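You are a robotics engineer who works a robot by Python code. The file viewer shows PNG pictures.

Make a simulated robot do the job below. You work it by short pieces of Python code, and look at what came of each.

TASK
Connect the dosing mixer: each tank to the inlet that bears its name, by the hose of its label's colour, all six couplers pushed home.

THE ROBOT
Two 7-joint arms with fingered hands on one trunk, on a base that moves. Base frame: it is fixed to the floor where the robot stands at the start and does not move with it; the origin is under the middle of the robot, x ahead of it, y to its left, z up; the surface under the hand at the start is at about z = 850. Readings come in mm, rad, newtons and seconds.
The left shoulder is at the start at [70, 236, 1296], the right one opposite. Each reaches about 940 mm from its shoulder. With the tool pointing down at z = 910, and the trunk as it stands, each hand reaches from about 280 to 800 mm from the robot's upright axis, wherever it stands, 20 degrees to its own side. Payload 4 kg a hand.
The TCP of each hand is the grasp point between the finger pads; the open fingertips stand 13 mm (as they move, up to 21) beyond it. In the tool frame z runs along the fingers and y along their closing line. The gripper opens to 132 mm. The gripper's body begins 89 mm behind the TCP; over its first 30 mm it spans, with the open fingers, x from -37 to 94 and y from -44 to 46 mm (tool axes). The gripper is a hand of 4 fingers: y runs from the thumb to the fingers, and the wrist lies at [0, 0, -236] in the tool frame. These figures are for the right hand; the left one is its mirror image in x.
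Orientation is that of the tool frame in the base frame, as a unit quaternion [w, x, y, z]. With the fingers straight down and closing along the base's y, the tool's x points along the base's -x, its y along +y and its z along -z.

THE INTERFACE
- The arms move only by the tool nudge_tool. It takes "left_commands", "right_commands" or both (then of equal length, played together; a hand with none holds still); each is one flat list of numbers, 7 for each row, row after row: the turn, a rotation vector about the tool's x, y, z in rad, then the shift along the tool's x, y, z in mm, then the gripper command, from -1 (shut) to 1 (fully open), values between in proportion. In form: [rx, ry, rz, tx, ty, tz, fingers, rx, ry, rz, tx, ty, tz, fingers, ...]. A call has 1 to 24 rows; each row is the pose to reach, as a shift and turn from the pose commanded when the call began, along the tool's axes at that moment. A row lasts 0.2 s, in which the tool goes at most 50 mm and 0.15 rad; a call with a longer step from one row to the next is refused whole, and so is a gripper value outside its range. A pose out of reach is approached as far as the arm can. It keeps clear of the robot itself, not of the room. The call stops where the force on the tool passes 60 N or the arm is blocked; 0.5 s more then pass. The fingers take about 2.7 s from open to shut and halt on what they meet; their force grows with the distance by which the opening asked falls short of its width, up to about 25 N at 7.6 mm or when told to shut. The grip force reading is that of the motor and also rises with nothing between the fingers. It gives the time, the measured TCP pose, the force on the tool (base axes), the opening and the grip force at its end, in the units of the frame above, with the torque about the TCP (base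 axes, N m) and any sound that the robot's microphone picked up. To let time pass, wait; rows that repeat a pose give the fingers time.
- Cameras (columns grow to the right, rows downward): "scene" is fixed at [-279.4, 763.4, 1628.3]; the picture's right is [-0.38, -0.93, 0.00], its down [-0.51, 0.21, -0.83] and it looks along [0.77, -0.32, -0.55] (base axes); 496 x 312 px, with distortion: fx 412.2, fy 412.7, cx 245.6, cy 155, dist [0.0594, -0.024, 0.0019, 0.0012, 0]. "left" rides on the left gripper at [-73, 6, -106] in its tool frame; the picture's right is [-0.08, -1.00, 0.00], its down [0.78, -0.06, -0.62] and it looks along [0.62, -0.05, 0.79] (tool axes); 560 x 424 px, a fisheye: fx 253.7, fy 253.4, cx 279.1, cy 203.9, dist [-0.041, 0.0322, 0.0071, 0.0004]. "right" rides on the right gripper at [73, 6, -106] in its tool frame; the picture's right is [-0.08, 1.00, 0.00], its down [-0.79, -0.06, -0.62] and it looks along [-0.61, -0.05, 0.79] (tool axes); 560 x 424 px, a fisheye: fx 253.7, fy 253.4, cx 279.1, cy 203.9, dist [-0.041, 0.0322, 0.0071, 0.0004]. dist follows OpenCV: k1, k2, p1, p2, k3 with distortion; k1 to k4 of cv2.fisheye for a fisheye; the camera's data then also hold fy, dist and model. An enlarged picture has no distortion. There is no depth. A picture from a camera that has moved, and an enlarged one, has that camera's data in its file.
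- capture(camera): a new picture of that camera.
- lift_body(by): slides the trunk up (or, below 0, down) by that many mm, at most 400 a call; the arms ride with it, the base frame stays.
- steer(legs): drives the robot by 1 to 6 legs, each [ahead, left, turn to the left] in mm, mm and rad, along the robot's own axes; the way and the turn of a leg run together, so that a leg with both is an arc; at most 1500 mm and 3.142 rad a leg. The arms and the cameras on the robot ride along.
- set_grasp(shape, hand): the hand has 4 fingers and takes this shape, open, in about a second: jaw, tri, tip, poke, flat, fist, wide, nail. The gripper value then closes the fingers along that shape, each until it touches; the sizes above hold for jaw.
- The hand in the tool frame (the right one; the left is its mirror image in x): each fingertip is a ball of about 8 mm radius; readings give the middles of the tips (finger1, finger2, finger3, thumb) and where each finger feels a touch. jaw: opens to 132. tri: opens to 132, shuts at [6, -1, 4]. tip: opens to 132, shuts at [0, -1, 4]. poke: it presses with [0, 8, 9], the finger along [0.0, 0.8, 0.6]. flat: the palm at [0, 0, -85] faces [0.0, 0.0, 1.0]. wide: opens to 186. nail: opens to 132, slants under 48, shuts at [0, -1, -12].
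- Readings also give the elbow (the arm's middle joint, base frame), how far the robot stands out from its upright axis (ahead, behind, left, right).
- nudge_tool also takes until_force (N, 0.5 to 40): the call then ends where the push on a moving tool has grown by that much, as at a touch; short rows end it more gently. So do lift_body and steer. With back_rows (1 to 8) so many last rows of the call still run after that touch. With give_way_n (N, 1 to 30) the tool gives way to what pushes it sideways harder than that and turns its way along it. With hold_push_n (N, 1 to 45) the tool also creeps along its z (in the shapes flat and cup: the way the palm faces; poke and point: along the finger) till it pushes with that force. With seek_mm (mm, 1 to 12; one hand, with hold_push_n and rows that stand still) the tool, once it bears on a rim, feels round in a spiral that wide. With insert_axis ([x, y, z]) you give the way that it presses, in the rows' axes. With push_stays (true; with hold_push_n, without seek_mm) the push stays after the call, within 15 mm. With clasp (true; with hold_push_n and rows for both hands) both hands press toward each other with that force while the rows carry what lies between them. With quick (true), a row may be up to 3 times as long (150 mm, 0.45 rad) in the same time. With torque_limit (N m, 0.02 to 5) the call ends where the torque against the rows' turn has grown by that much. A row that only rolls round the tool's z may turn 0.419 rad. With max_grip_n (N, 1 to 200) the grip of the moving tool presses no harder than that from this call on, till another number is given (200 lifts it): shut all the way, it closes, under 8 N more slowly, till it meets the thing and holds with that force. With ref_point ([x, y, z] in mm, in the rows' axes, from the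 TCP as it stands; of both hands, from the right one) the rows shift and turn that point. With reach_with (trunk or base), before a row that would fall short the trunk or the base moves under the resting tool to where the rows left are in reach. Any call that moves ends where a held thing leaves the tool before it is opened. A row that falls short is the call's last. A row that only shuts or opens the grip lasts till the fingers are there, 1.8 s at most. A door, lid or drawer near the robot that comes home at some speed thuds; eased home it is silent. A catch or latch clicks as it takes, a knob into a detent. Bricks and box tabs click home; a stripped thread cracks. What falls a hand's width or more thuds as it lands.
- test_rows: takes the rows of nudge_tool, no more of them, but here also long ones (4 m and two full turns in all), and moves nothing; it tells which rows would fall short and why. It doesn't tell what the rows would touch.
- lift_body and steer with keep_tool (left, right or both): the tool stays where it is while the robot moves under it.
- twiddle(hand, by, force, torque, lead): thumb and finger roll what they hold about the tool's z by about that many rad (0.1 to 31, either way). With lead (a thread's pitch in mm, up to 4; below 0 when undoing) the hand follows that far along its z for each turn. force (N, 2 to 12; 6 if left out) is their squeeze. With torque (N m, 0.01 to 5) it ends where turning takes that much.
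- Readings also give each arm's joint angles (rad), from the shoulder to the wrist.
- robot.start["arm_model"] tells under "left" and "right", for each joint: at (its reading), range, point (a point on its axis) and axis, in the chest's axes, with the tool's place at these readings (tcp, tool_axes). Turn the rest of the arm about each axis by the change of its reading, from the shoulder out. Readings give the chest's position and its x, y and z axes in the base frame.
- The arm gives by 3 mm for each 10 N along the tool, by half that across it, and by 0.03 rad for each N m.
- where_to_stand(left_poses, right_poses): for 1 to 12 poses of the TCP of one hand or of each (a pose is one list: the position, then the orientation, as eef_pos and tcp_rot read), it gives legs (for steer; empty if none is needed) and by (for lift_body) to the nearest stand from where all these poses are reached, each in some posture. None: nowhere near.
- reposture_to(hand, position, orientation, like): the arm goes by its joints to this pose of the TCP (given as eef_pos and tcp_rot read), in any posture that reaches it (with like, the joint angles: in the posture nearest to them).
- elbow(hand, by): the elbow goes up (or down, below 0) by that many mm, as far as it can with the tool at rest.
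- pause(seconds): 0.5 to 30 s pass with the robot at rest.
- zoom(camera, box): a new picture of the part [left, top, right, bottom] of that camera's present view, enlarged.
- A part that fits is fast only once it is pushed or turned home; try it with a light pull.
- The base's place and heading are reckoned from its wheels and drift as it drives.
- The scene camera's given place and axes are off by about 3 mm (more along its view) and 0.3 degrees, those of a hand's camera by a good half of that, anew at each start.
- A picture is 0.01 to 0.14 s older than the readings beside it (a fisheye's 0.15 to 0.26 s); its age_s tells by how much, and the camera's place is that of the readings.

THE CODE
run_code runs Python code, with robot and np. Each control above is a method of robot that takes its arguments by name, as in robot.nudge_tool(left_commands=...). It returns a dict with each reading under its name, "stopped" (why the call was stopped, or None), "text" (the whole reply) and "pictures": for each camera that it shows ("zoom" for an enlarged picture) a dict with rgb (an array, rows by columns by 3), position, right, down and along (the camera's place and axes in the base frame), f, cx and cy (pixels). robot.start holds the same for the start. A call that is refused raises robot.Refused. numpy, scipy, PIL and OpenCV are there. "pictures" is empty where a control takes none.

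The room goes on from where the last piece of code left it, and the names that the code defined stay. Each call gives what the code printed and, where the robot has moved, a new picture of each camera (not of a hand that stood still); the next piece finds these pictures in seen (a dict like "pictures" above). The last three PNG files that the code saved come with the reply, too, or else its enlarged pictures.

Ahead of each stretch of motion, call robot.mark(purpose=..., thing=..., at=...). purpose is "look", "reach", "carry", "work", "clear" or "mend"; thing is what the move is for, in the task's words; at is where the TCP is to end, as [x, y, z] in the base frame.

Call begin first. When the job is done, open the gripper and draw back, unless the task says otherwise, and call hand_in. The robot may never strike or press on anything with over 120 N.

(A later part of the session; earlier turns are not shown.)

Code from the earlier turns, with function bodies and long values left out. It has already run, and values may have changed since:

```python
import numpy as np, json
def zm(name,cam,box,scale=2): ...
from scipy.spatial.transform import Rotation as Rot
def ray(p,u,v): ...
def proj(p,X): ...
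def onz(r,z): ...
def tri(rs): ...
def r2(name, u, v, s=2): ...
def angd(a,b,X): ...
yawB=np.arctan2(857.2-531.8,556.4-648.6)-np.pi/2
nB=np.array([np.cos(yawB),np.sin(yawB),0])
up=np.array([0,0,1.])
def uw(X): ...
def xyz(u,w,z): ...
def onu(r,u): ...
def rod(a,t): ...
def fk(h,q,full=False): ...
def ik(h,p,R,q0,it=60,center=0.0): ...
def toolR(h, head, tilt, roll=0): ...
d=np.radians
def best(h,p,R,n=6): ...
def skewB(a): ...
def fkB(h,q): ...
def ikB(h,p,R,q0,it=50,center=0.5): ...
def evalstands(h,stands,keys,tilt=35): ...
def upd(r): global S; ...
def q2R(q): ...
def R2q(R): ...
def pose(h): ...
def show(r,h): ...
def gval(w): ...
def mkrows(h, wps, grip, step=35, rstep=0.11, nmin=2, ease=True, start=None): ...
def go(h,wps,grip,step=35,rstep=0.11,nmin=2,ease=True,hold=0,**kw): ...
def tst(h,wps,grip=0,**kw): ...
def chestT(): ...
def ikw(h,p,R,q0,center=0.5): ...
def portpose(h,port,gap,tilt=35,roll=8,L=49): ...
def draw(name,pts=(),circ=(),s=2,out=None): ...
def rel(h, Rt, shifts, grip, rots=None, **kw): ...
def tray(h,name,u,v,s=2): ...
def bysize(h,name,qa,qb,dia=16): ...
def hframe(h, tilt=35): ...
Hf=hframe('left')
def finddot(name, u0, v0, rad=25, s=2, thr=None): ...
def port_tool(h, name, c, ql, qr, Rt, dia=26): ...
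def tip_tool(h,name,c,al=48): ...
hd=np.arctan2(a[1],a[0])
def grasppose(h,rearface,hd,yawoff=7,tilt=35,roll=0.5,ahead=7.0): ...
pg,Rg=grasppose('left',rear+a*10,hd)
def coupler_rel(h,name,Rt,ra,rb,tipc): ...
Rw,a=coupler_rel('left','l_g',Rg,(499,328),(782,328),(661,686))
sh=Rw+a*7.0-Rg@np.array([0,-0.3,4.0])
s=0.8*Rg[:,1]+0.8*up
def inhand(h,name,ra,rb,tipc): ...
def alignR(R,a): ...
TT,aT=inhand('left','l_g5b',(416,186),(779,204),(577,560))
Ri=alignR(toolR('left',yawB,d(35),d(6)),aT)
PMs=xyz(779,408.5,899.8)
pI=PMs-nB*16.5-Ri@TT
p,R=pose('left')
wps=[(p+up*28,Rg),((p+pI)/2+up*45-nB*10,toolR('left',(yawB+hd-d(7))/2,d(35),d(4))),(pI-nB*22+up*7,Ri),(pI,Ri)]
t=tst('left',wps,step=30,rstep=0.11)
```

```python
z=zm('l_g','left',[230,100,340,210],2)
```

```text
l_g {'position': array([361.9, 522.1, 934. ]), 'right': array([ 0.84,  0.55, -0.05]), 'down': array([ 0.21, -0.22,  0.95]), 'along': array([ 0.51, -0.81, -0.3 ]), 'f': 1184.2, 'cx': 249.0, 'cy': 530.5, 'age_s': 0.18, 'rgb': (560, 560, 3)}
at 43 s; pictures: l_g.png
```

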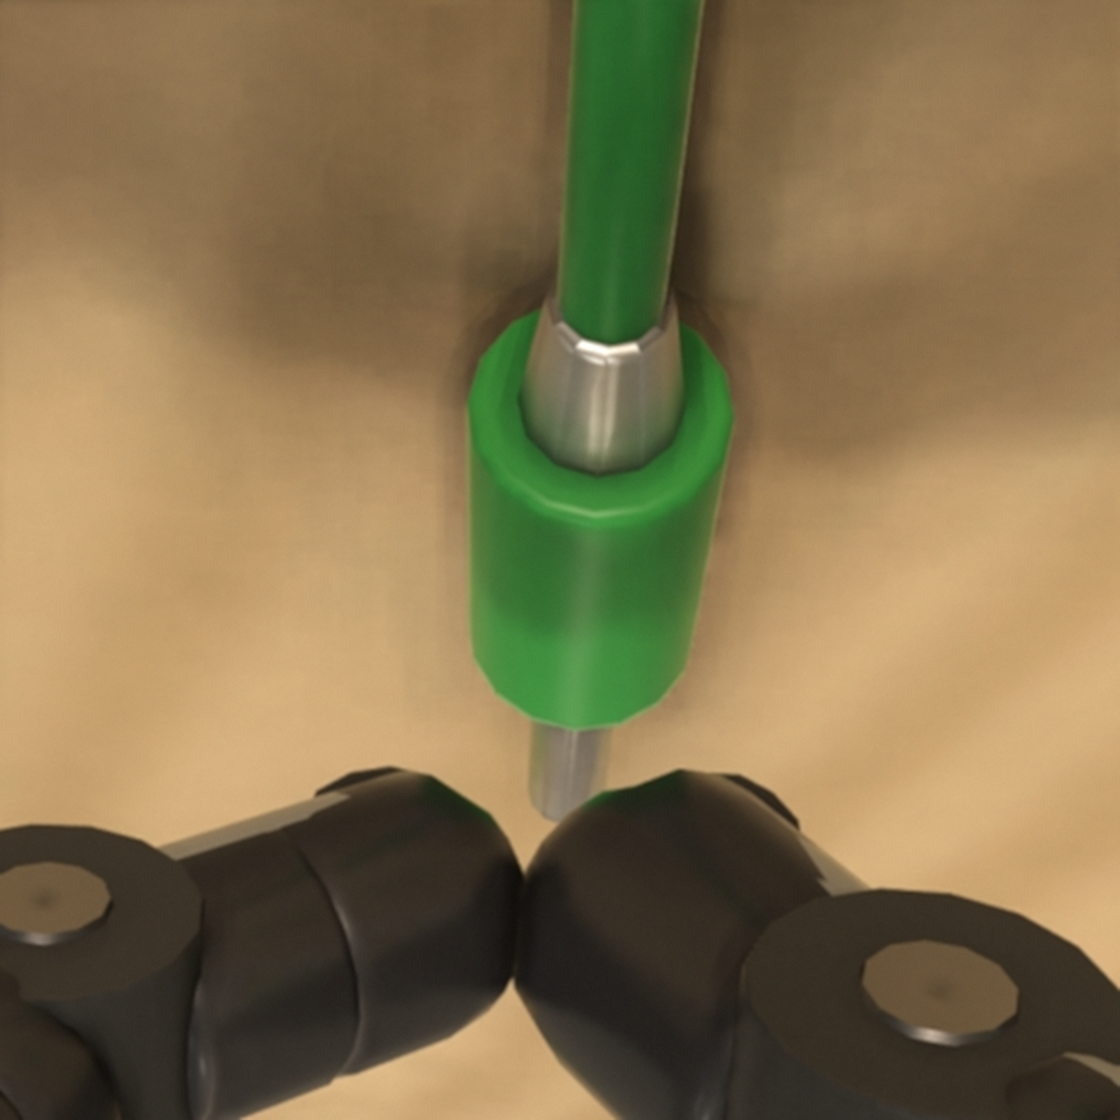

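```python
p,Rm=pose('left')
Rw,a=coupler_rel('left','l_g',Rm,(468,405),(734,418),(567,788))
hd=np.arctan2(a[1],a[0]);Rg=toolR('left',hd,d(35),d(-0.7));rv=Rot.from_matrix(Rg@Rm.T).as_rotvec()
sh=Rw+a*9.5-Rg@np.array([0,-0.5,4.0]);print(sh,np.degrees(rv));sh[2]=0
robot.mark(purpose='mend',thing='green hose, second coupler',at=(p+sh-up*25).round().tolist())
F=[(0.4,0),(0.8,1),(1,3),(1,7),(1,12),(1,17),(1,20.5),(1,22.5),(1,24),(1,25.5),(1,27),(1,28.5),(1,30),(1,31.5)]
r=rel('left',Rm,[sh*f-up*s for f,s in F],gval(28),rots=[rv*f for f,s in F],until_force=4)
z=zm('l_g4b','left',[235,160,325,250],2)
```

```text
rear rel [  1.15   4.85 -29.74] len 52.444016621905995 heading -57.33654773838622 abs z 860.1572500479173
[  4.59  -1.51 -26.47] [ 0.53 -1.2   3.13]
t 46.5 stopped stopped in row 13 (left hand): the force on the tool changed by as much as was asked; the commanded pose now lies on the row's line, as far along as the tool got | pos [430.7, 417.4, 864.0] uw [528.17 284.18 864.  ] F [-1.0, 0.3, 1.5] T [0.0, 0.0, -0.04] w 28.7 gf 0.0
  tips [[-22.7, 102.5, -11.9], [-0.7, 21.3, 5.3], [23.3, 102.4, -12.2], [-0.3, -23.8, 3.2]] q [-0.25, 1.876, -0.499, 1.946, -0.244, 0.375, -0.553] elbow [119.5, 567.9, 1327.7] chest [3.1, 2.7, 1248.5]
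  >> left_touch: [-, [-4.7, 21.2, 13.7], -, [-7.1, -25.9, 13.6]]
  >> left joints allow a turn about the tool's z of: [2.793, -3.665]
  >> stopped in row 13 (left hand): the force on the tool changed by as much as was asked; the commanded pose now lies on the row's line, as far along as the tool got
l_g4b {'position': array([358.7, 515.9, 907.5]), 'right': array([ 0.81,  0.59, -0.03]), 'down': array([ 0.2 , -0.21,  0.96]), 'along': array([ 0.56, -0.78, -0.29]), 'f': 1537.8, 'cx': 274.0, 'cy': 272.8, 'age_s': 0.172, 'rgb': (560, 560, 3)}
at 47 s; pictures: scene, left, l_g4b.png
```

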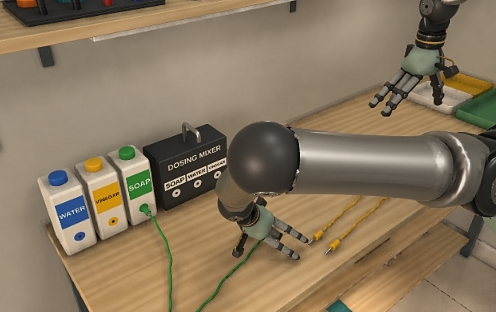

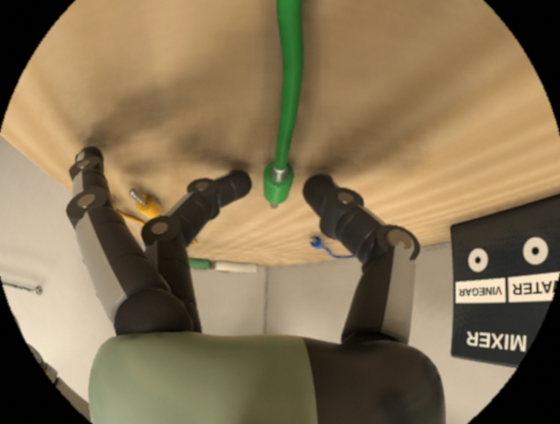

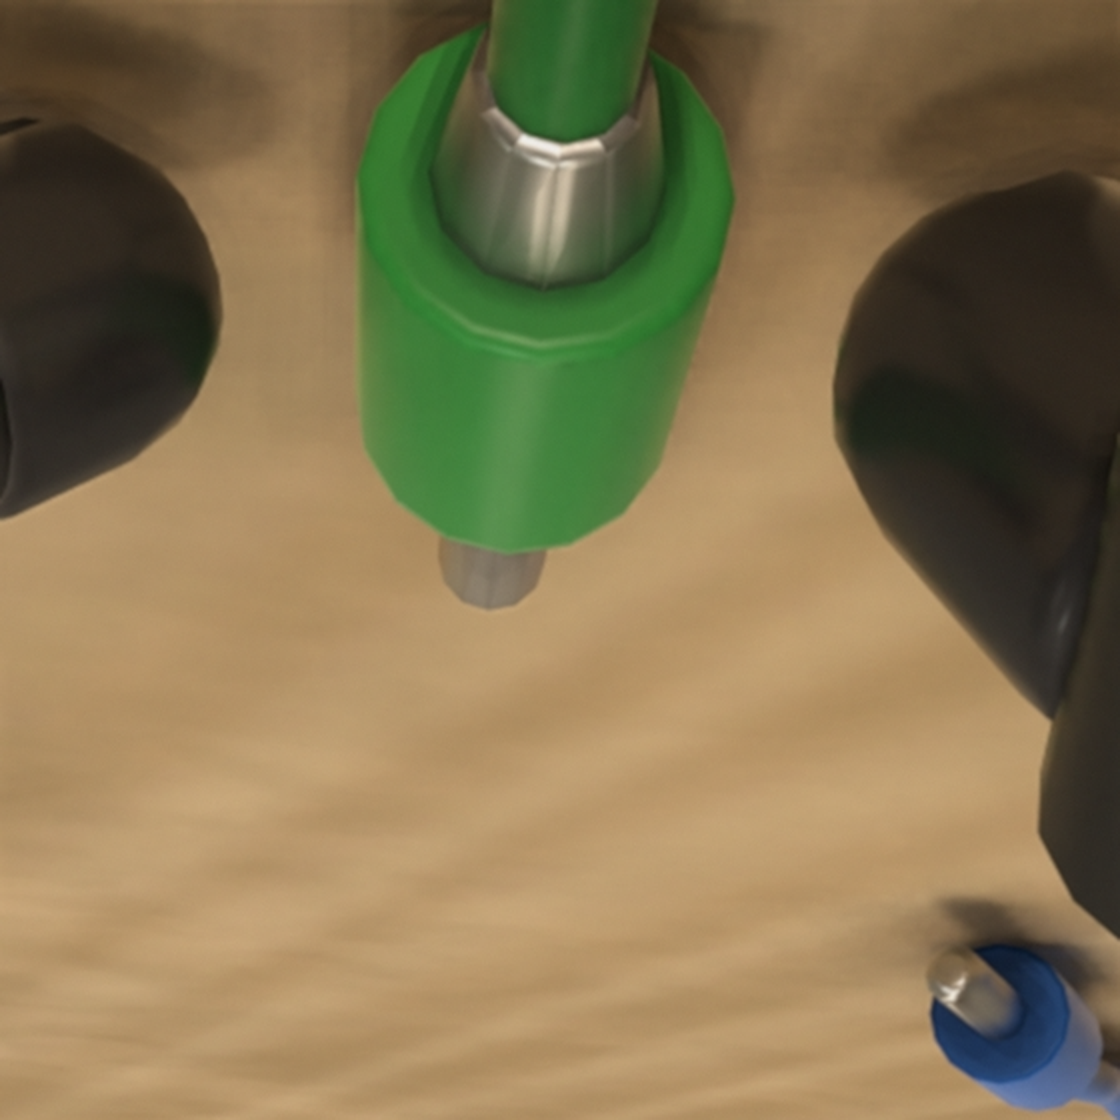

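```python
inhand('left','l_g4b',(357,186),(734,198),(492,560))
s=-0.8*up+0.8*Rg[:,1]
r=rel('left',Rg,[s,s,s],[gval(25),-1,-1],max_grip_n=15)
z=zm('l_g5b','left',[235,160,325,250],2)
```

```text
rear [-7.3   1.26 -4.64] tip [45.4   1.01 -4.98] yaw(y) -0.3 pitch -0.4
t 47.6 stopped stopped in row 2 (left hand): the held thing left the tool; the commanded pose is now the measured one | pos [428.2, 416.2, 864.2] uw [525.44 283.7  864.2 ] F [-1.7, 0.0, 2.1] T [-0.08, 0.23, 0.01] w 19.6 gf 10.1
  tips [[-22.5, 95.8, -6.5], [-0.3, 10.5, 2.9], [23.2, 90.4, -1.4], [-0.1, -16.0, 1.7]] q [-0.25, 1.878, -0.497, 1.948, -0.248, 0.377, -0.55] elbow [119.5, 567.9, 1327.7] chest [3.0, 2.7, 1248.6]
  >> left_touch: [[-26.9, 96.5, -0.6], [-1.2, 5.7, 4.1], -, [-2.3, -7.9, 3.9]]
  >> left joints allow a turn about the tool's z of: [2.793, -3.665]
  >> stopped in row 2 (left hand): the held thing left the tool; the commanded pose is now the measured one
l_g5b {'position': array([358.9, 515.9, 908.9]), 'right': array([ 0.81,  0.59, -0.04]), 'down': array([ 0.2 , -0.21,  0.96]), 'along': array([ 0.56, -0.78, -0.29]), 'f': 1537.8, 'cx': 274.0, 'cy': 272.8, 'age_s': 0.166, 'rgb': (560, 560, 3)}
at 48 s; pictures: scene, left, l_g5b.png
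```

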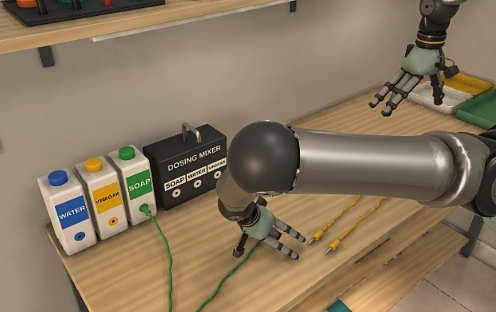

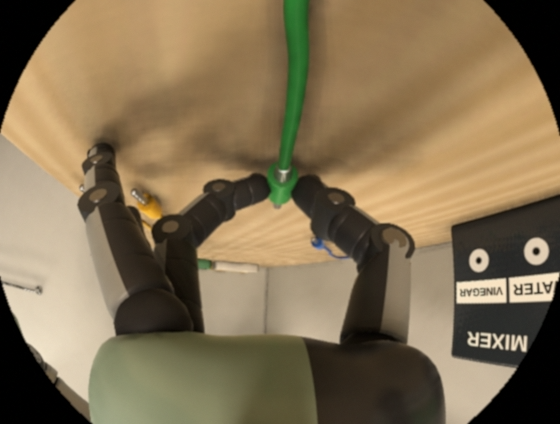

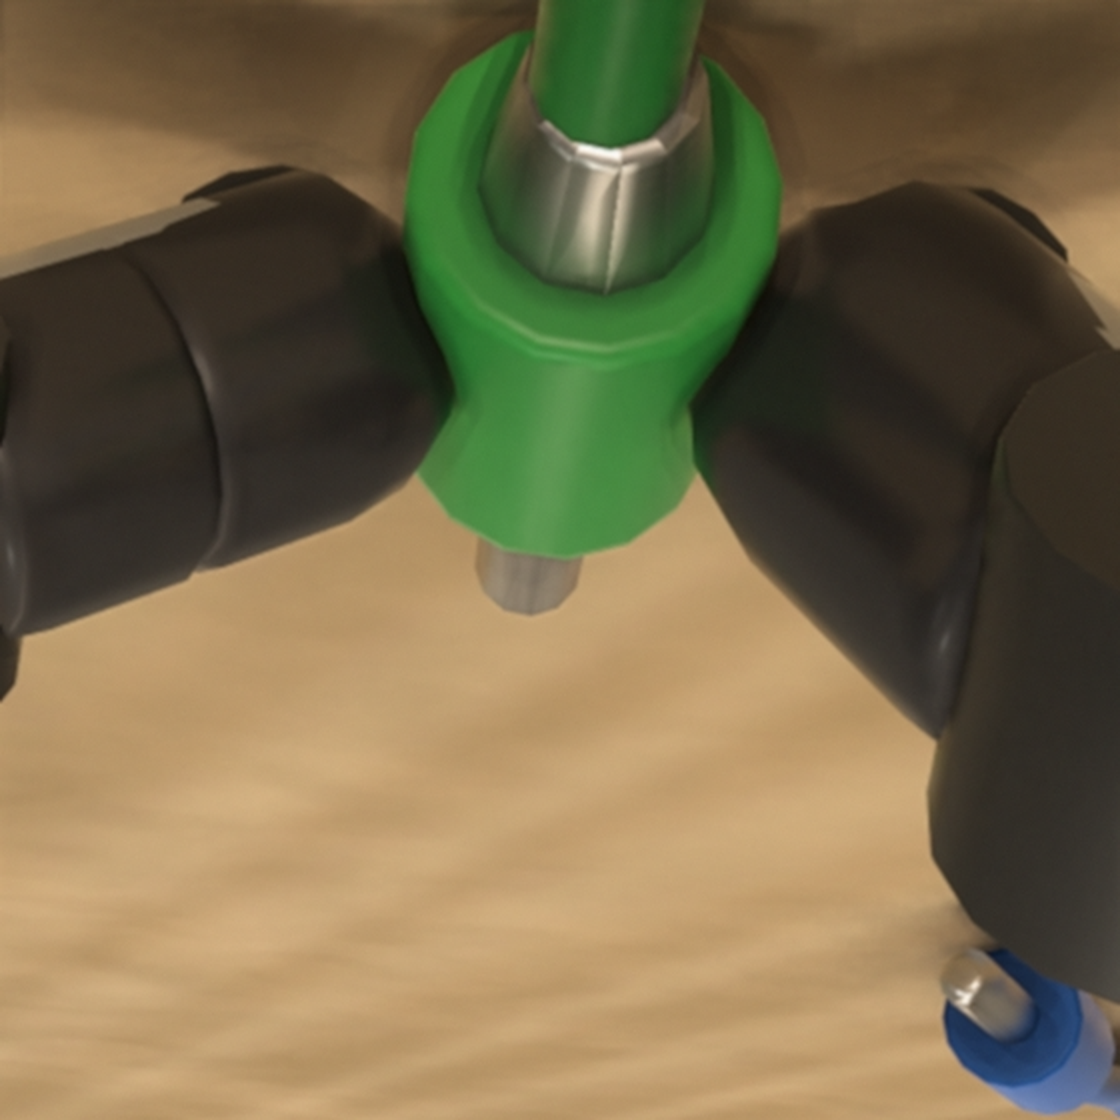

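```python
o=np.zeros(3)
r=rel('left',Rg,[o,o],-1,max_grip_n=15)
if r['stopped'] is None and r['left_gripper_width']>9:
    r=rel('left',Rg,[up*3,up*9,up*18,up*26],-1)
z=zm('l_g5b','left',[235,160,325,250],2)
```

```text
t 48.3 stopped None | pos [427.7, 415.9, 864.6] uw [524.88 283.55 864.6 ] F [-1.5, -0.4, 3.7] T [-0.16, 0.35, -0.01] w 16.2 gf 15.2
  tips [[-22.9, 92.9, -4.4], [-0.3, 10.5, 2.9], [23.0, 82.0, 2.5], [-0.4, -15.1, 2.0]] q [-0.253, 1.878, -0.492, 1.946, -0.253, 0.384, -0.546] elbow [121.7, 571.4, 1328.8] chest [2.8, 2.4, 1248.6]
  >> left_mean force: [-1.28, -0.48, 3.2]
  >> left_touch: [[-27.2, 93.5, 0.0], [-0.4, 6.0, 5.1], -, [-1.1, -8.7, 3.5]]
  >> right_mean force: [-0.07, 0.12, 0.05]
  >> left joints allow a turn about the tool's z of: [2.793, -3.665]
t 50.3 stopped None | pos [429.0, 414.8, 889.8] uw [525.83 282.14 889.8 ] F [-0.3, -0.7, -0.3] T [-0.01, 0.01, 0.01] w 15.3 gf 15.3
  tips [[-22.4, 77.2, 5.0], [-0.3, 10.5, 2.9], [22.2, 80.8, 2.5], [-0.4, -15.1, 2.0]] q [-0.178, 1.939, -0.552, 1.984, -0.223, 0.4, -0.51] elbow [117.5, 563.3, 1351.7] chest [3.3, 2.9, 1248.5]
  >> left_touch: [-, [-0.9, 6.3, 4.8], -, [-0.7, -9.3, 4.7]]
  >> left joints allow a turn about the tool's z of: [2.793, -3.665]
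l_g5b {'position': array([360.5, 514.8, 931.8]), 'right': array([ 0.81,  0.59, -0.03]), 'down': array([ 0.19, -0.21,  0.96]), 'along': array([ 0.56, -0.78, -0.29]), 'f': 1537.8, 'cx': 274.0, 'cy': 272.8, 'age_s': 0.182, 'rgb': (560, 560, 3)}
at 50 s; pictures: scene, left, l_g5b.png
```

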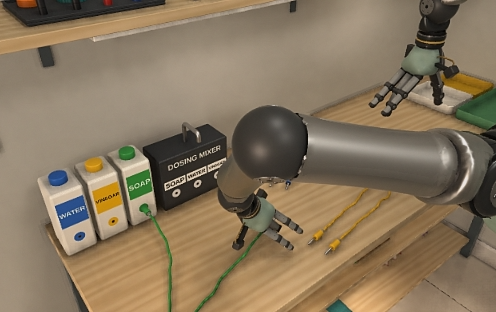

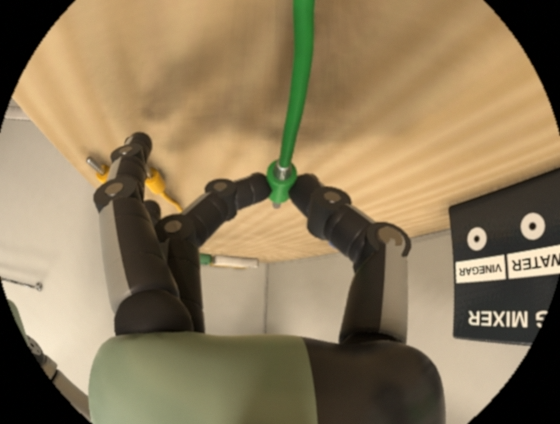

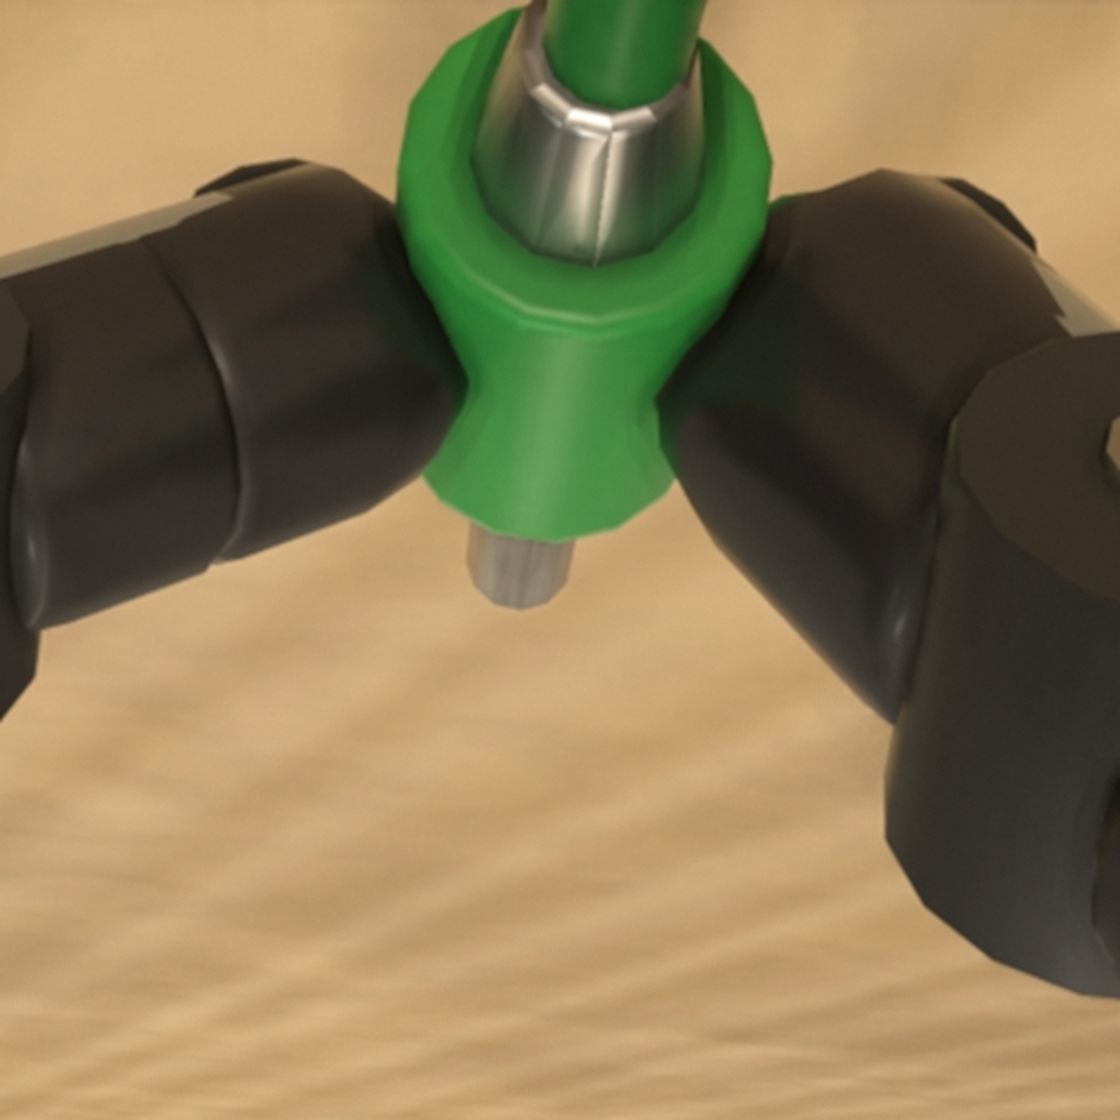

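```python
show(robot.pause(seconds=0.7),'left')
z=zm('l_g5c','left',[235,160,325,250],2)
```

```text
t 51.0 stopped None | pos [429.0, 414.8, 889.8] uw [525.83 282.14 889.8 ] F [0.4, -0.5, -0.4] T [0.02, -0.02, -0.01] w 15.3 gf 14.7
  tips [[-22.4, 77.2, 5.0], [-0.3, 10.5, 2.9], [22.2, 80.8, 2.5], [-0.4, -15.1, 2.0]] q [-0.178, 1.939, -0.552, 1.984, -0.223, 0.398, -0.51] elbow [117.5, 563.3, 1351.7] chest [3.3, 2.8, 1248.5]
  >> left_mean force: [0.21, 0.12, -0.26]
  >> left_touch: [-, [-1.0, 6.0, 4.8], -, [-0.4, -8.2, 5.3]]
  >> right_mean force: [-0.25, -0.32, -0.03]
l_g5c {'position': array([360.5, 514.8, 931.8]), 'right': array([ 0.81,  0.59, -0.03]), 'down': array([ 0.19, -0.21,  0.96]), 'along': array([ 0.56, -0.78, -0.29]), 'f': 1537.8, 'cx': 274.0, 'cy': 272.8, 'age_s': 0.18, 'rgb': (560, 560, 3)}
at 51 s; pictures: scene, l_g5c.png
```

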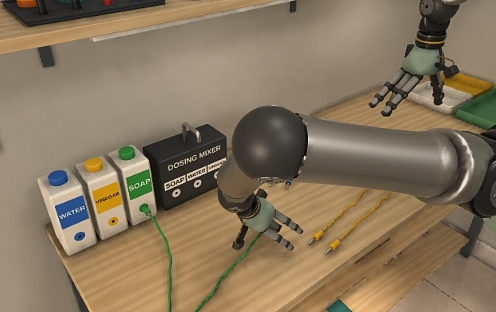

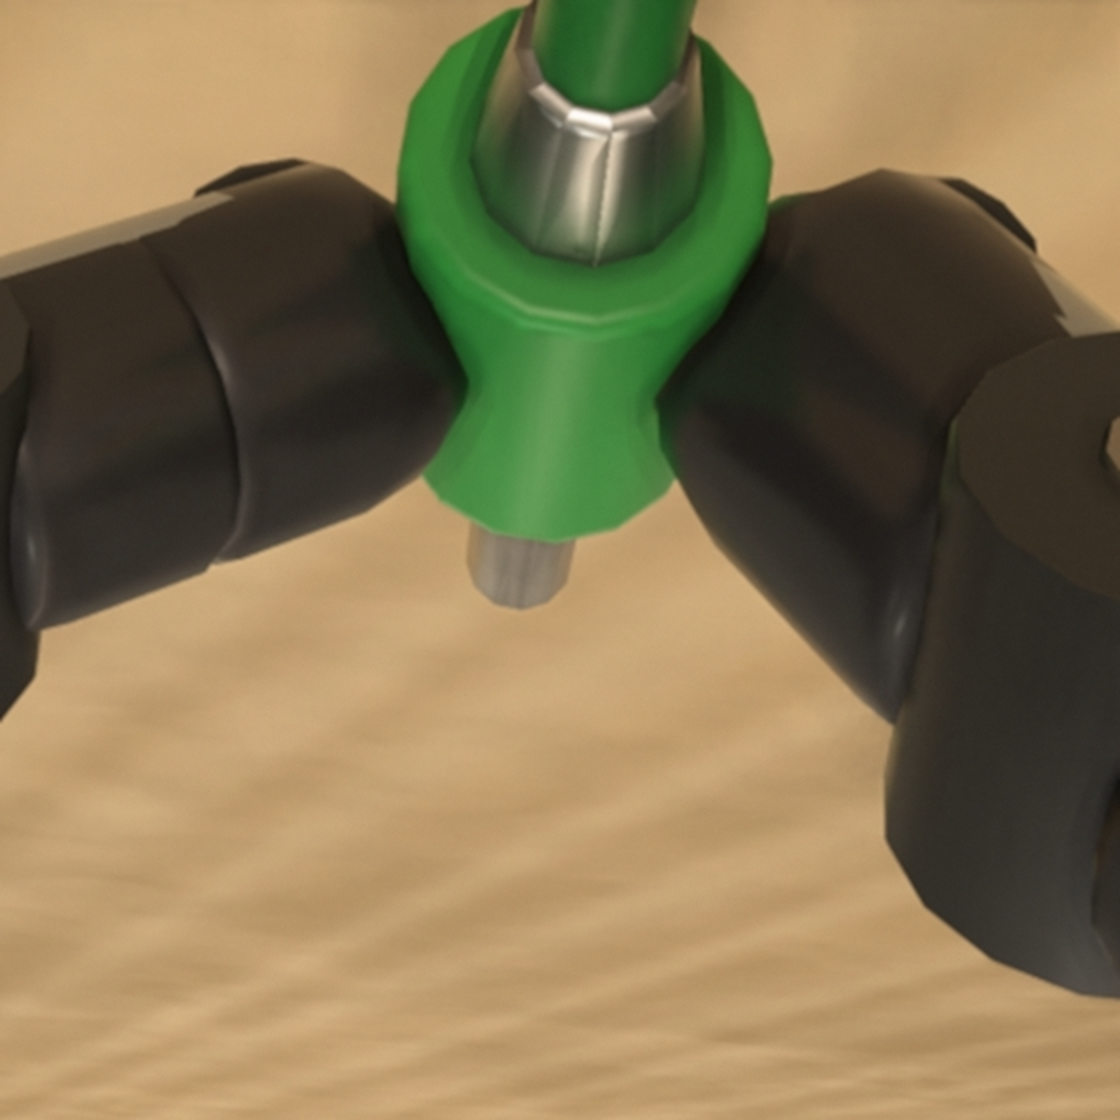

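```python
TT,aT=inhand('left','l_g5c',(398,165),(772,163),(519,560))
Ri=alignR(toolR('left',yawB,d(35),d(4)),aT)
pI=PMs-nB*14.5-Ri@TT
p,R=pose('left')
wps=[((p+pI)/2+up*18-nB*10,toolR('left',(yawB+hd)/2,d(35),d(2))),(pI-nB*22+up*4,Ri),(pI,Ri)]
t=tst('left',wps,step=28,rstep=0.11)
if 'every row is in reach' in t['text']:
    robot.mark(purpose='carry',thing='green hose, second coupler to the SOAP inlet',at=pI.round().tolist())
    r=go('left',wps,-1,step=28,rstep=0.11)
    z=zm('l_p2b','left',[235,160,325,250],2)
```

```text
rear [-6.76 -0.28 -6.21] tip [45.93 -0.52 -5.24] yaw(y) -0.3 pitch 1.1
15 rows: every row is in reach
left fingertips at the last pose, as now bent (base frame): [[586.0, 510.0, 895.0], [586.0, 581.0, 904.0], [622.0, 519.0, 922.0], [578.0, 606.0, 903.0]]
t 54.0 stopped stopped in row 13 (left hand): the held thing left the tool; the commanded pose is now the measured one | pos [542.6, 569.2, 912.6] uw [677.22 399.72 912.6 ] F [0.0, -0.5, 0.4] T [0.02, -0.02, -0.01] w 1.5 gf 0.0
  tips [[-23.3, 101.5, -9.8], [0.3, 7.1, 5.5], [22.8, 101.4, -11.5], [-0.2, -11.4, 2.8]] q [-0.138, 1.742, -0.274, 1.775, -0.552, -0.075, 0.377] elbow [109.0, 576.8, 1291.6] chest [2.3, 1.6, 1245.2]
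  >> left joints allow a turn about the tool's z of: [4.014, -2.618]
  >> stopped in row 13 (left hand): the held thing left the tool; the commanded pose is now the measured one
l_p2b {'position': array([424.6, 551.2, 959.3]), 'right': array([-0.2 ,  0.97, -0.11]), 'down': array([0.28, 0.17, 0.94]), 'along': array([ 0.94,  0.16, -0.31]), 'f': 1537.8, 'cx': 274.0, 'cy': 272.8, 'age_s': 0.186, 'rgb': (560, 560, 3)}
at 54 s; pictures: scene, left, l_p2b.png
```

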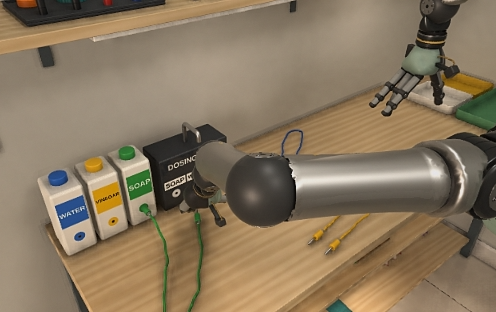

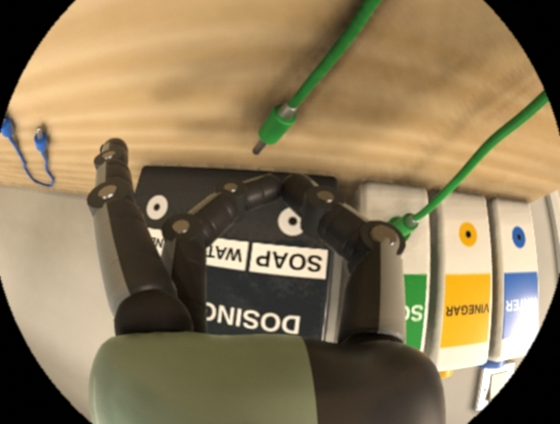

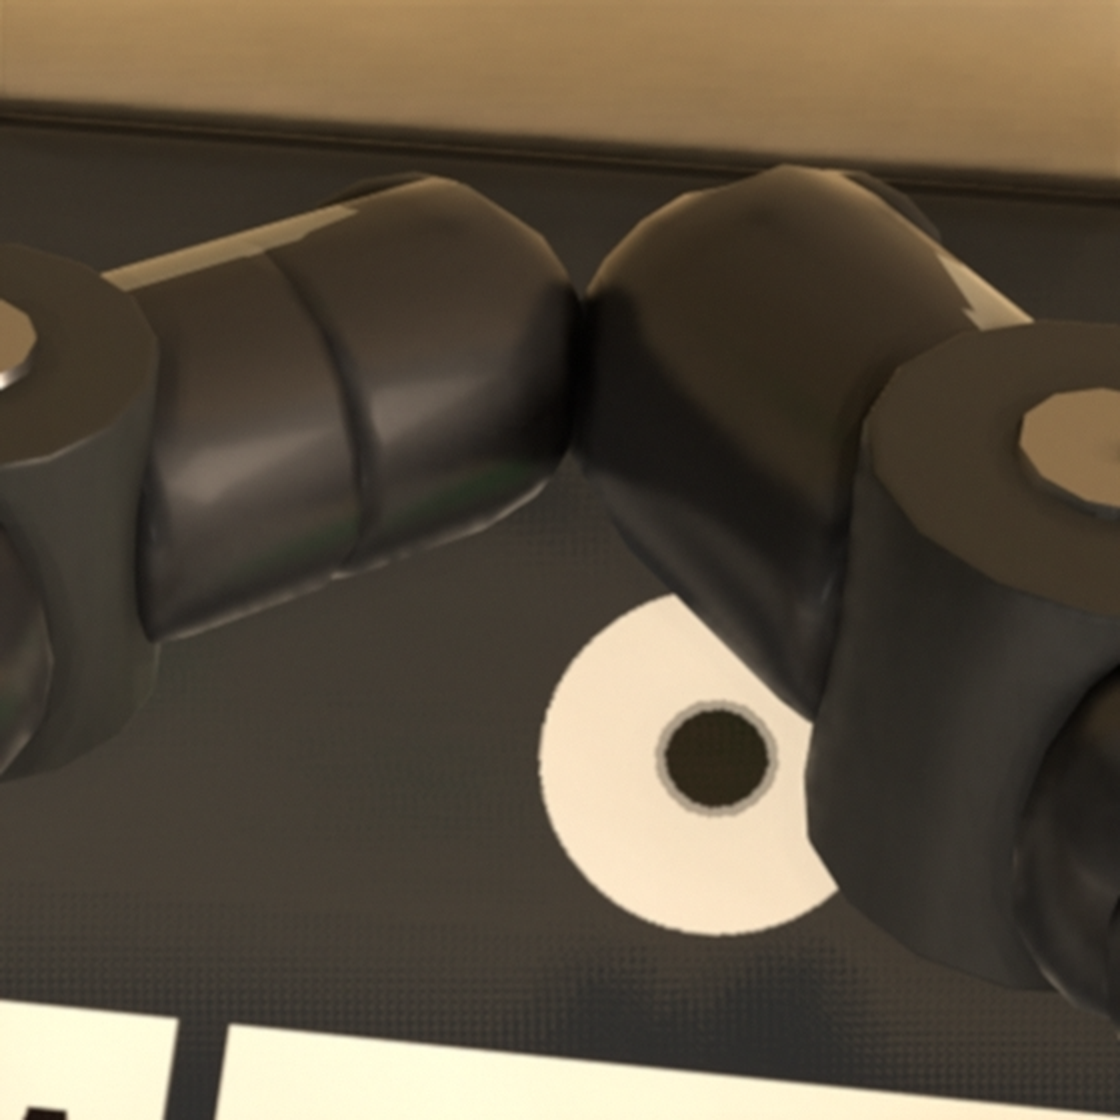

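```python
robot.mark(purpose='mend',thing='green hose, second coupler',at=[545,565,866])
z=zm('l_g','left',[230,75,330,175],2)
show(robot.set_grasp(shape='nail',hand='left'),'left')
```

```text
l_g {'position': array([424.6, 551.2, 959.3]), 'right': array([-0.2 ,  0.97, -0.11]), 'down': array([0.28, 0.17, 0.94]), 'along': array([ 0.94,  0.16, -0.31]), 'f': 1222.1, 'cx': 274.5, 'cy': 700.2, 'age_s': 0.186, 'rgb': (560, 560, 3)}
t 54.9 stopped None | pos [543.4, 571.8, 912.5] uw [678.7  402.01 912.5 ] F [0.2, -0.2, -0.1] T [0.0, 0.01, -0.01] w 122.1 gf 0.1
  tips [[-23.1, 101.8, -11.5], [0.0, 69.5, 6.8], [23.7, 101.7, -10.4], [0.0, -68.9, 6.4]] q [-0.143, 1.738, -0.267, 1.773, -0.555, -0.077, 0.374] elbow [107.8, 577.3, 1288.8] chest [3.6, 3.0, 1243.8]
at 55 s; pictures: scene, left, l_g.png
```

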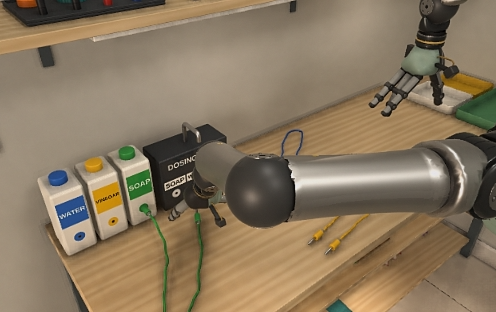

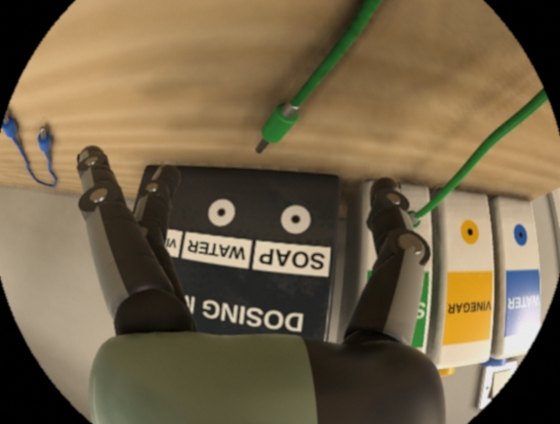

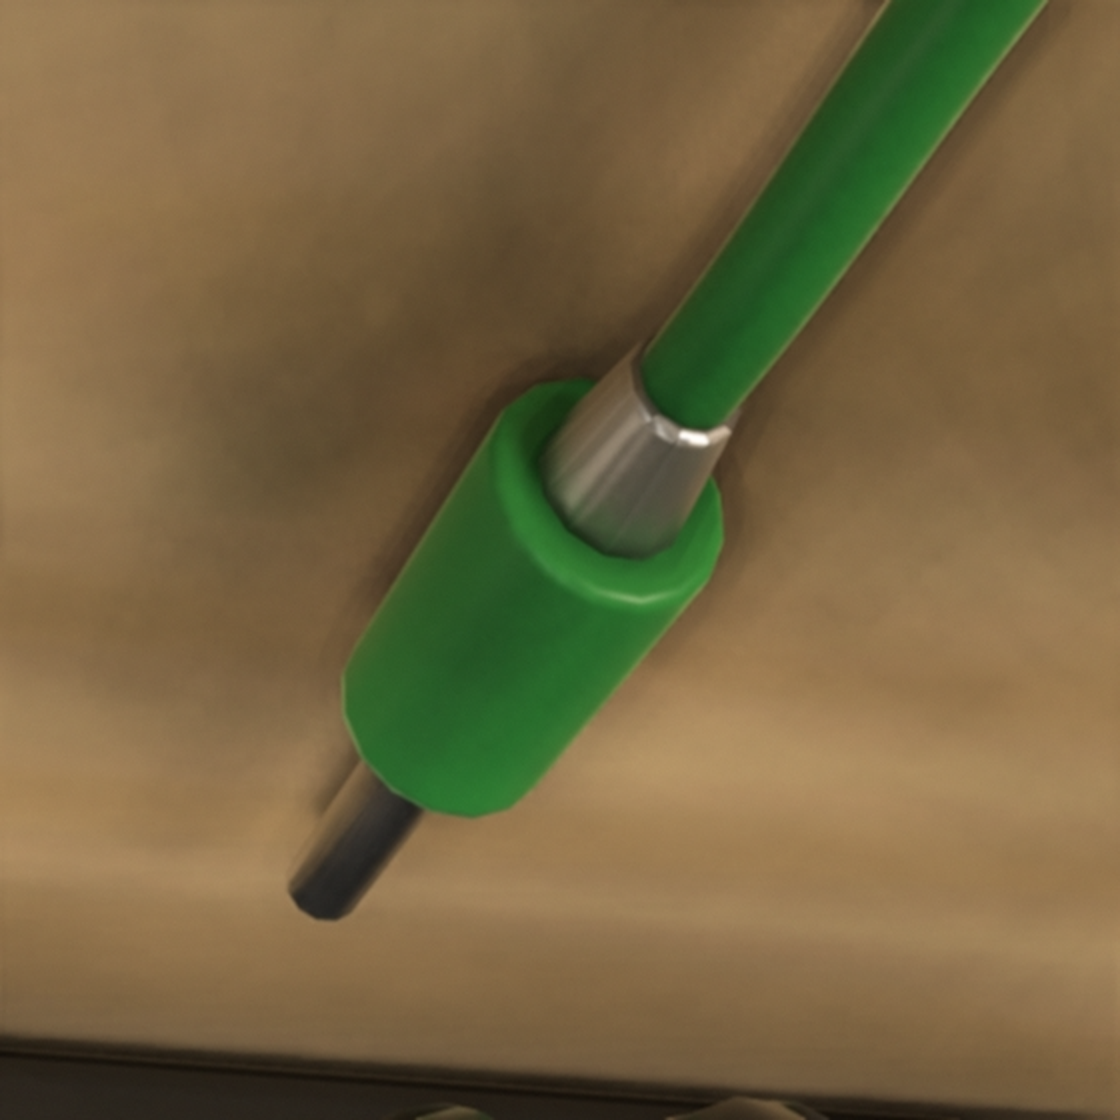

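```python
rf=onz(r2('l_g',609,493),859.5);tp_=onz(r2('l_g',322,890),859.5);a=(tp_-rf);print(uw(rf),np.linalg.norm(a));a/=np.linalg.norm(a);hd=np.arctan2(a[1],a[0]);print(np.degrees(hd-yawB))
Rg=toolR('left',hd,d(30),d(5))
pre=rf+a*9-Rg@np.array([0,0,-8.]);pre[2]=886
r=go('left',[(pre,Rg)],gval(28),step=10,rstep=0.07,nmin=10)
z=zm('l_n','left',[215,110,345,270],2)
```

```text
[683.88 398.63 859.5 ] 57.02867159181854
-27.22207913354074
t 57.6 stopped None | pos [561.5, 566.5, 885.8] uw [694.67 391.97 885.8 ] F [-0.3, 0.5, -0.2] T [0.01, -0.01, 0.02] w 30.6 gf 0.1
  tips [[-23.1, 101.8, -11.5], [0.6, 21.8, -10.7], [23.7, 101.7, -10.4], [-0.1, -24.7, -12.8]] q [-0.752, 1.873, 0.145, 1.525, -0.4, 0.298, 0.145] elbow [164.2, 570.3, 1308.3] chest [3.5, 3.3, 1250.0]
  >> left joints allow a turn about the tool's z of: [3.84, -2.967]
l_n {'position': array([446.6, 589. , 940.2]), 'right': array([ 0.13,  0.98, -0.13]), 'down': array([0.39, 0.06, 0.92]), 'along': array([ 0.91, -0.17, -0.38]), 'f': 828.1, 'cx': 276.5, 'cy': 332.4, 'age_s': 0.173, 'rgb': (560, 560, 3)}
at 58 s; pictures: scene, left, l_n.png
```

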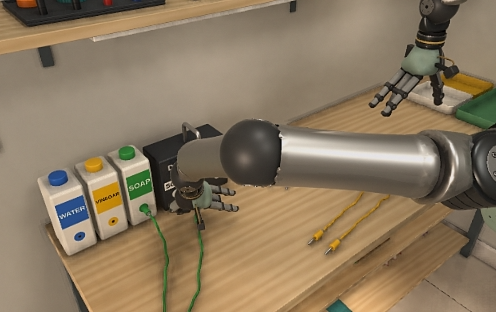

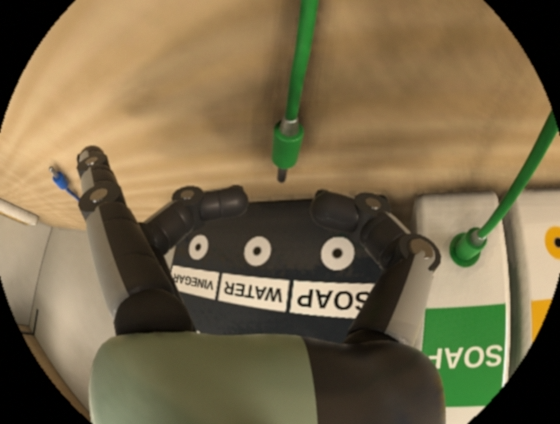

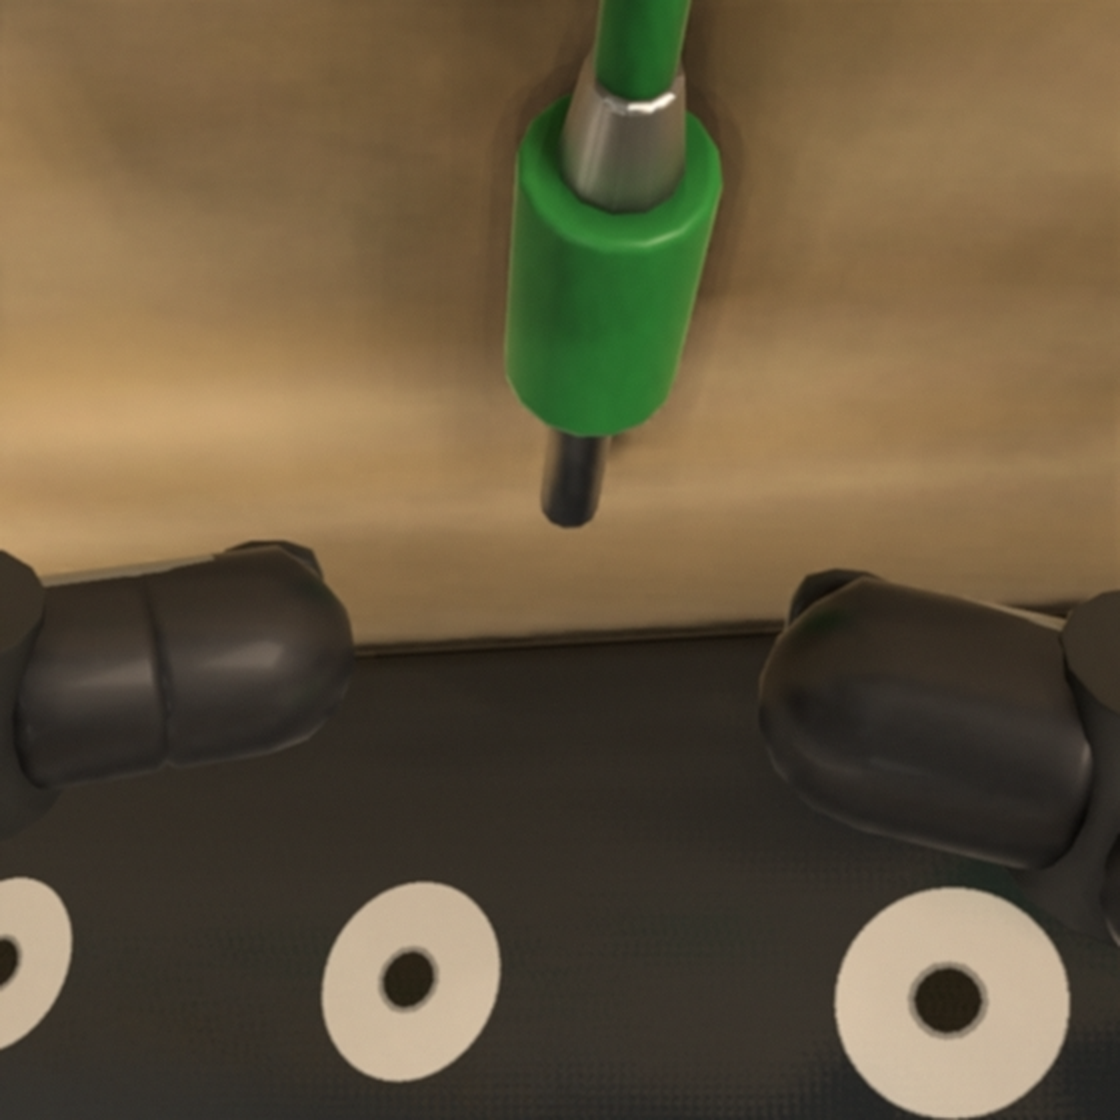

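```python
Rm=Rg
show(robot.set_grasp(shape='tip',hand='left'),'left')
z=zm('l_g','left',[230,100,340,210],2)
```

```text
t 58.5 stopped None | pos [561.1, 567.4, 884.2] uw [694.53 392.95 884.2 ] F [0.0, -0.2, 0.3] T [0.02, -0.01, 0.01] w 125.8 gf 0.0
  tips [[-23.1, 101.8, -11.5], [0.1, 72.5, 6.1], [23.7, 101.7, -10.4], [0.5, -71.0, 4.8]] q [-0.757, 1.874, 0.148, 1.524, -0.396, 0.298, 0.147] elbow [167.5, 563.8, 1308.3] chest [3.4, 3.3, 1250.0]
l_g {'position': array([447.8, 588.6, 939.5]), 'right': array([ 0.13,  0.98, -0.12]), 'down': array([0.39, 0.06, 0.92]), 'along': array([ 0.91, -0.17, -0.38]), 'f': 1184.2, 'cx': 249.0, 'cy': 530.5, 'age_s': 0.171, 'rgb': (560, 560, 3)}
at 58 s; pictures: scene, left, l_g.png
```

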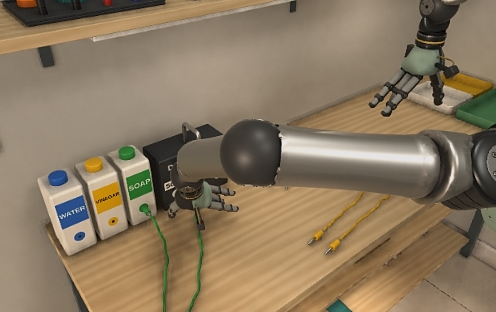

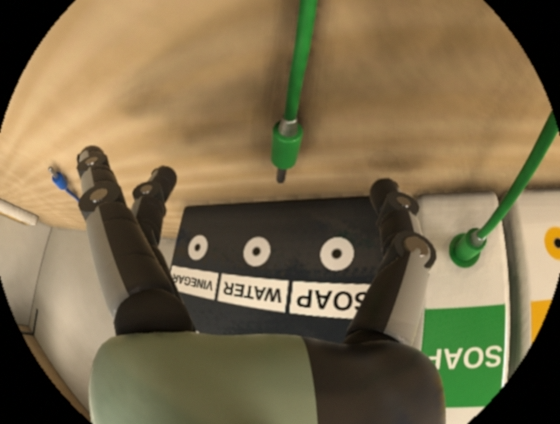

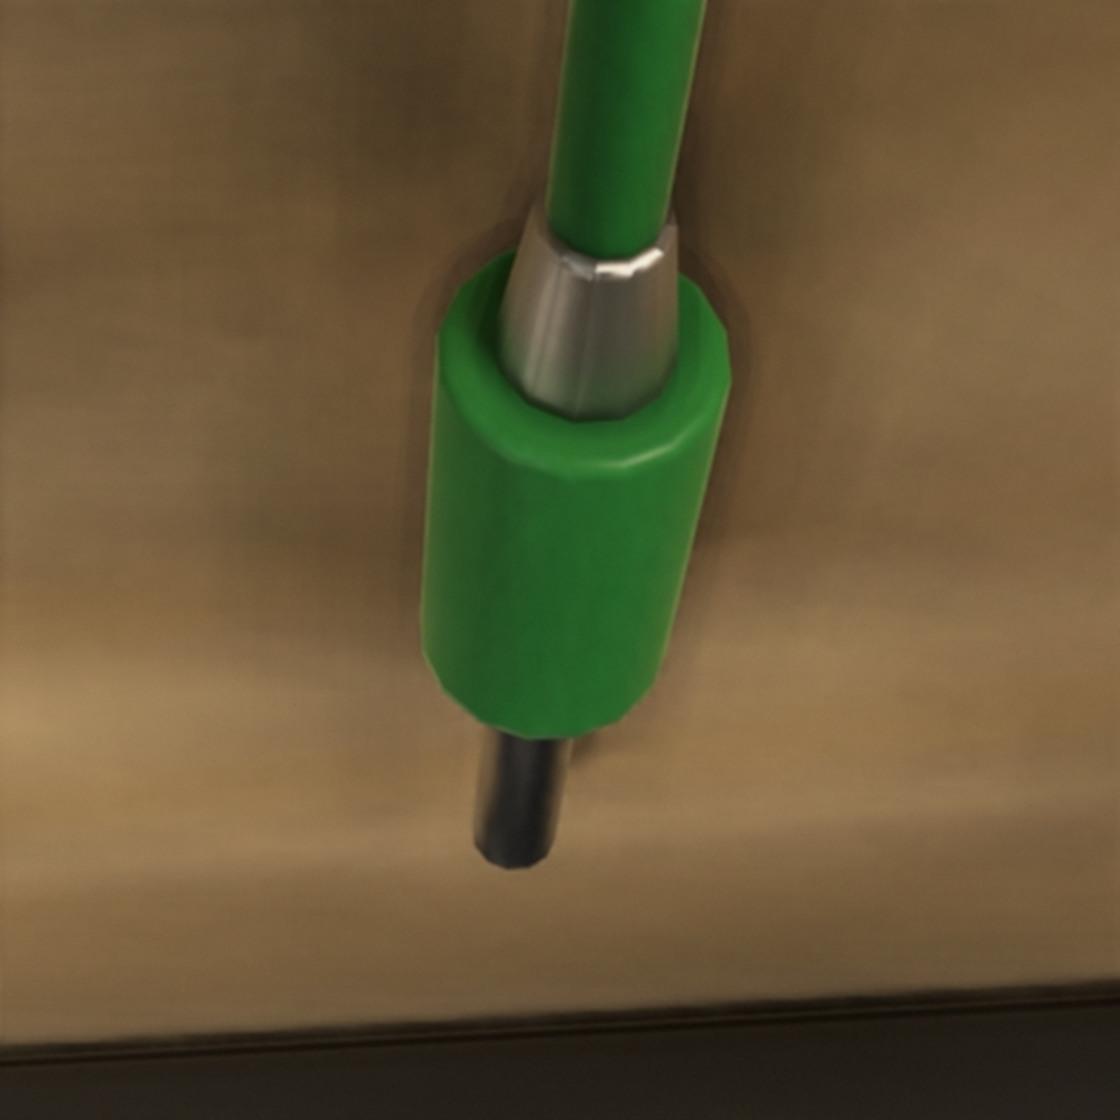

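```python
Rw,a=coupler_rel('left','l_g',Rm,(438,345),(731,366),(515,833))
hd=np.arctan2(a[1],a[0]);Rg=toolR('left',hd,d(35),d(-0.5));rv=Rot.from_matrix(Rg@Rm.T).as_rotvec()
sh=Rw+a*8.0-Rg@np.array([0,-0.3,4.0]);print(sh,np.degrees(rv));H0=-Rw[2]-5.3;sh[2]=0;print(H0)
F=[(f,s) for f,s in zip([.08,.2,.35,.5,.65,.8,.92,1,1,1,1],[0,.5,1,1.5,2,3,4,6,8,11,14])]+[(1,H0+x) for x in (-3.5,-2,-1,0,1,2,3,4,5)]
r=rel('left',Rm,[sh*f-up*s for f,s in F],gval(27),rots=[rv*f for f,s in F],until_force=2)
z=zm('l_g4b','left',[235,160,325,250],2)
```

```text
rear rel [-17.12   3.13 -24.12] len 53.00598101454645 heading -11.029818457769688 abs z 860.0842784606907
[-11.59   1.71 -20.84] [ 4.42 -5.97  0.57]
18.815721539309347
t 62.6 stopped stopped in row 18 (left hand): the force on the tool changed by as much as was asked; the commanded pose now lies on the row's line, as far along as the tool got | pos [549.6, 567.4, 866.0] uw [683.46 396.08 866.  ] F [-0.3, 0.5, 0.5] T [-0.01, 0.01, 0.02] w 27.3 gf 0.0
  tips [[-23.1, 101.8, -11.5], [-0.2, 20.1, 5.1], [23.2, 99.2, -9.3], [0.0, -23.0, 3.9]] q [-0.632, 1.744, 0.056, 1.63, -0.365, 0.101, 0.017] elbow [131.6, 574.8, 1278.1] chest [3.4, 2.1, 1245.7]
  >> left_touch: [-, -, -, [-5.4, -26.2, 15.3]]
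  >> left joints allow a turn about the tool's z of: [3.665, -2.967]
  >> stopped in row 18 (left hand): the force on the tool changed by as much as was asked; the commanded pose now lies on the row's line, as far along as the tool got
l_g4b {'position': array([432. , 586. , 909.2]), 'right': array([ 0.13,  0.99, -0.03]), 'down': array([ 0.3 , -0.01,  0.96]), 'along': array([ 0.95, -0.14, -0.29]), 'f': 1537.8, 'cx': 274.0, 'cy': 272.8, 'age_s': 0.18, 'rgb': (560, 560, 3)}
at 63 s; pictures: scene, left, l_g4b.png
```

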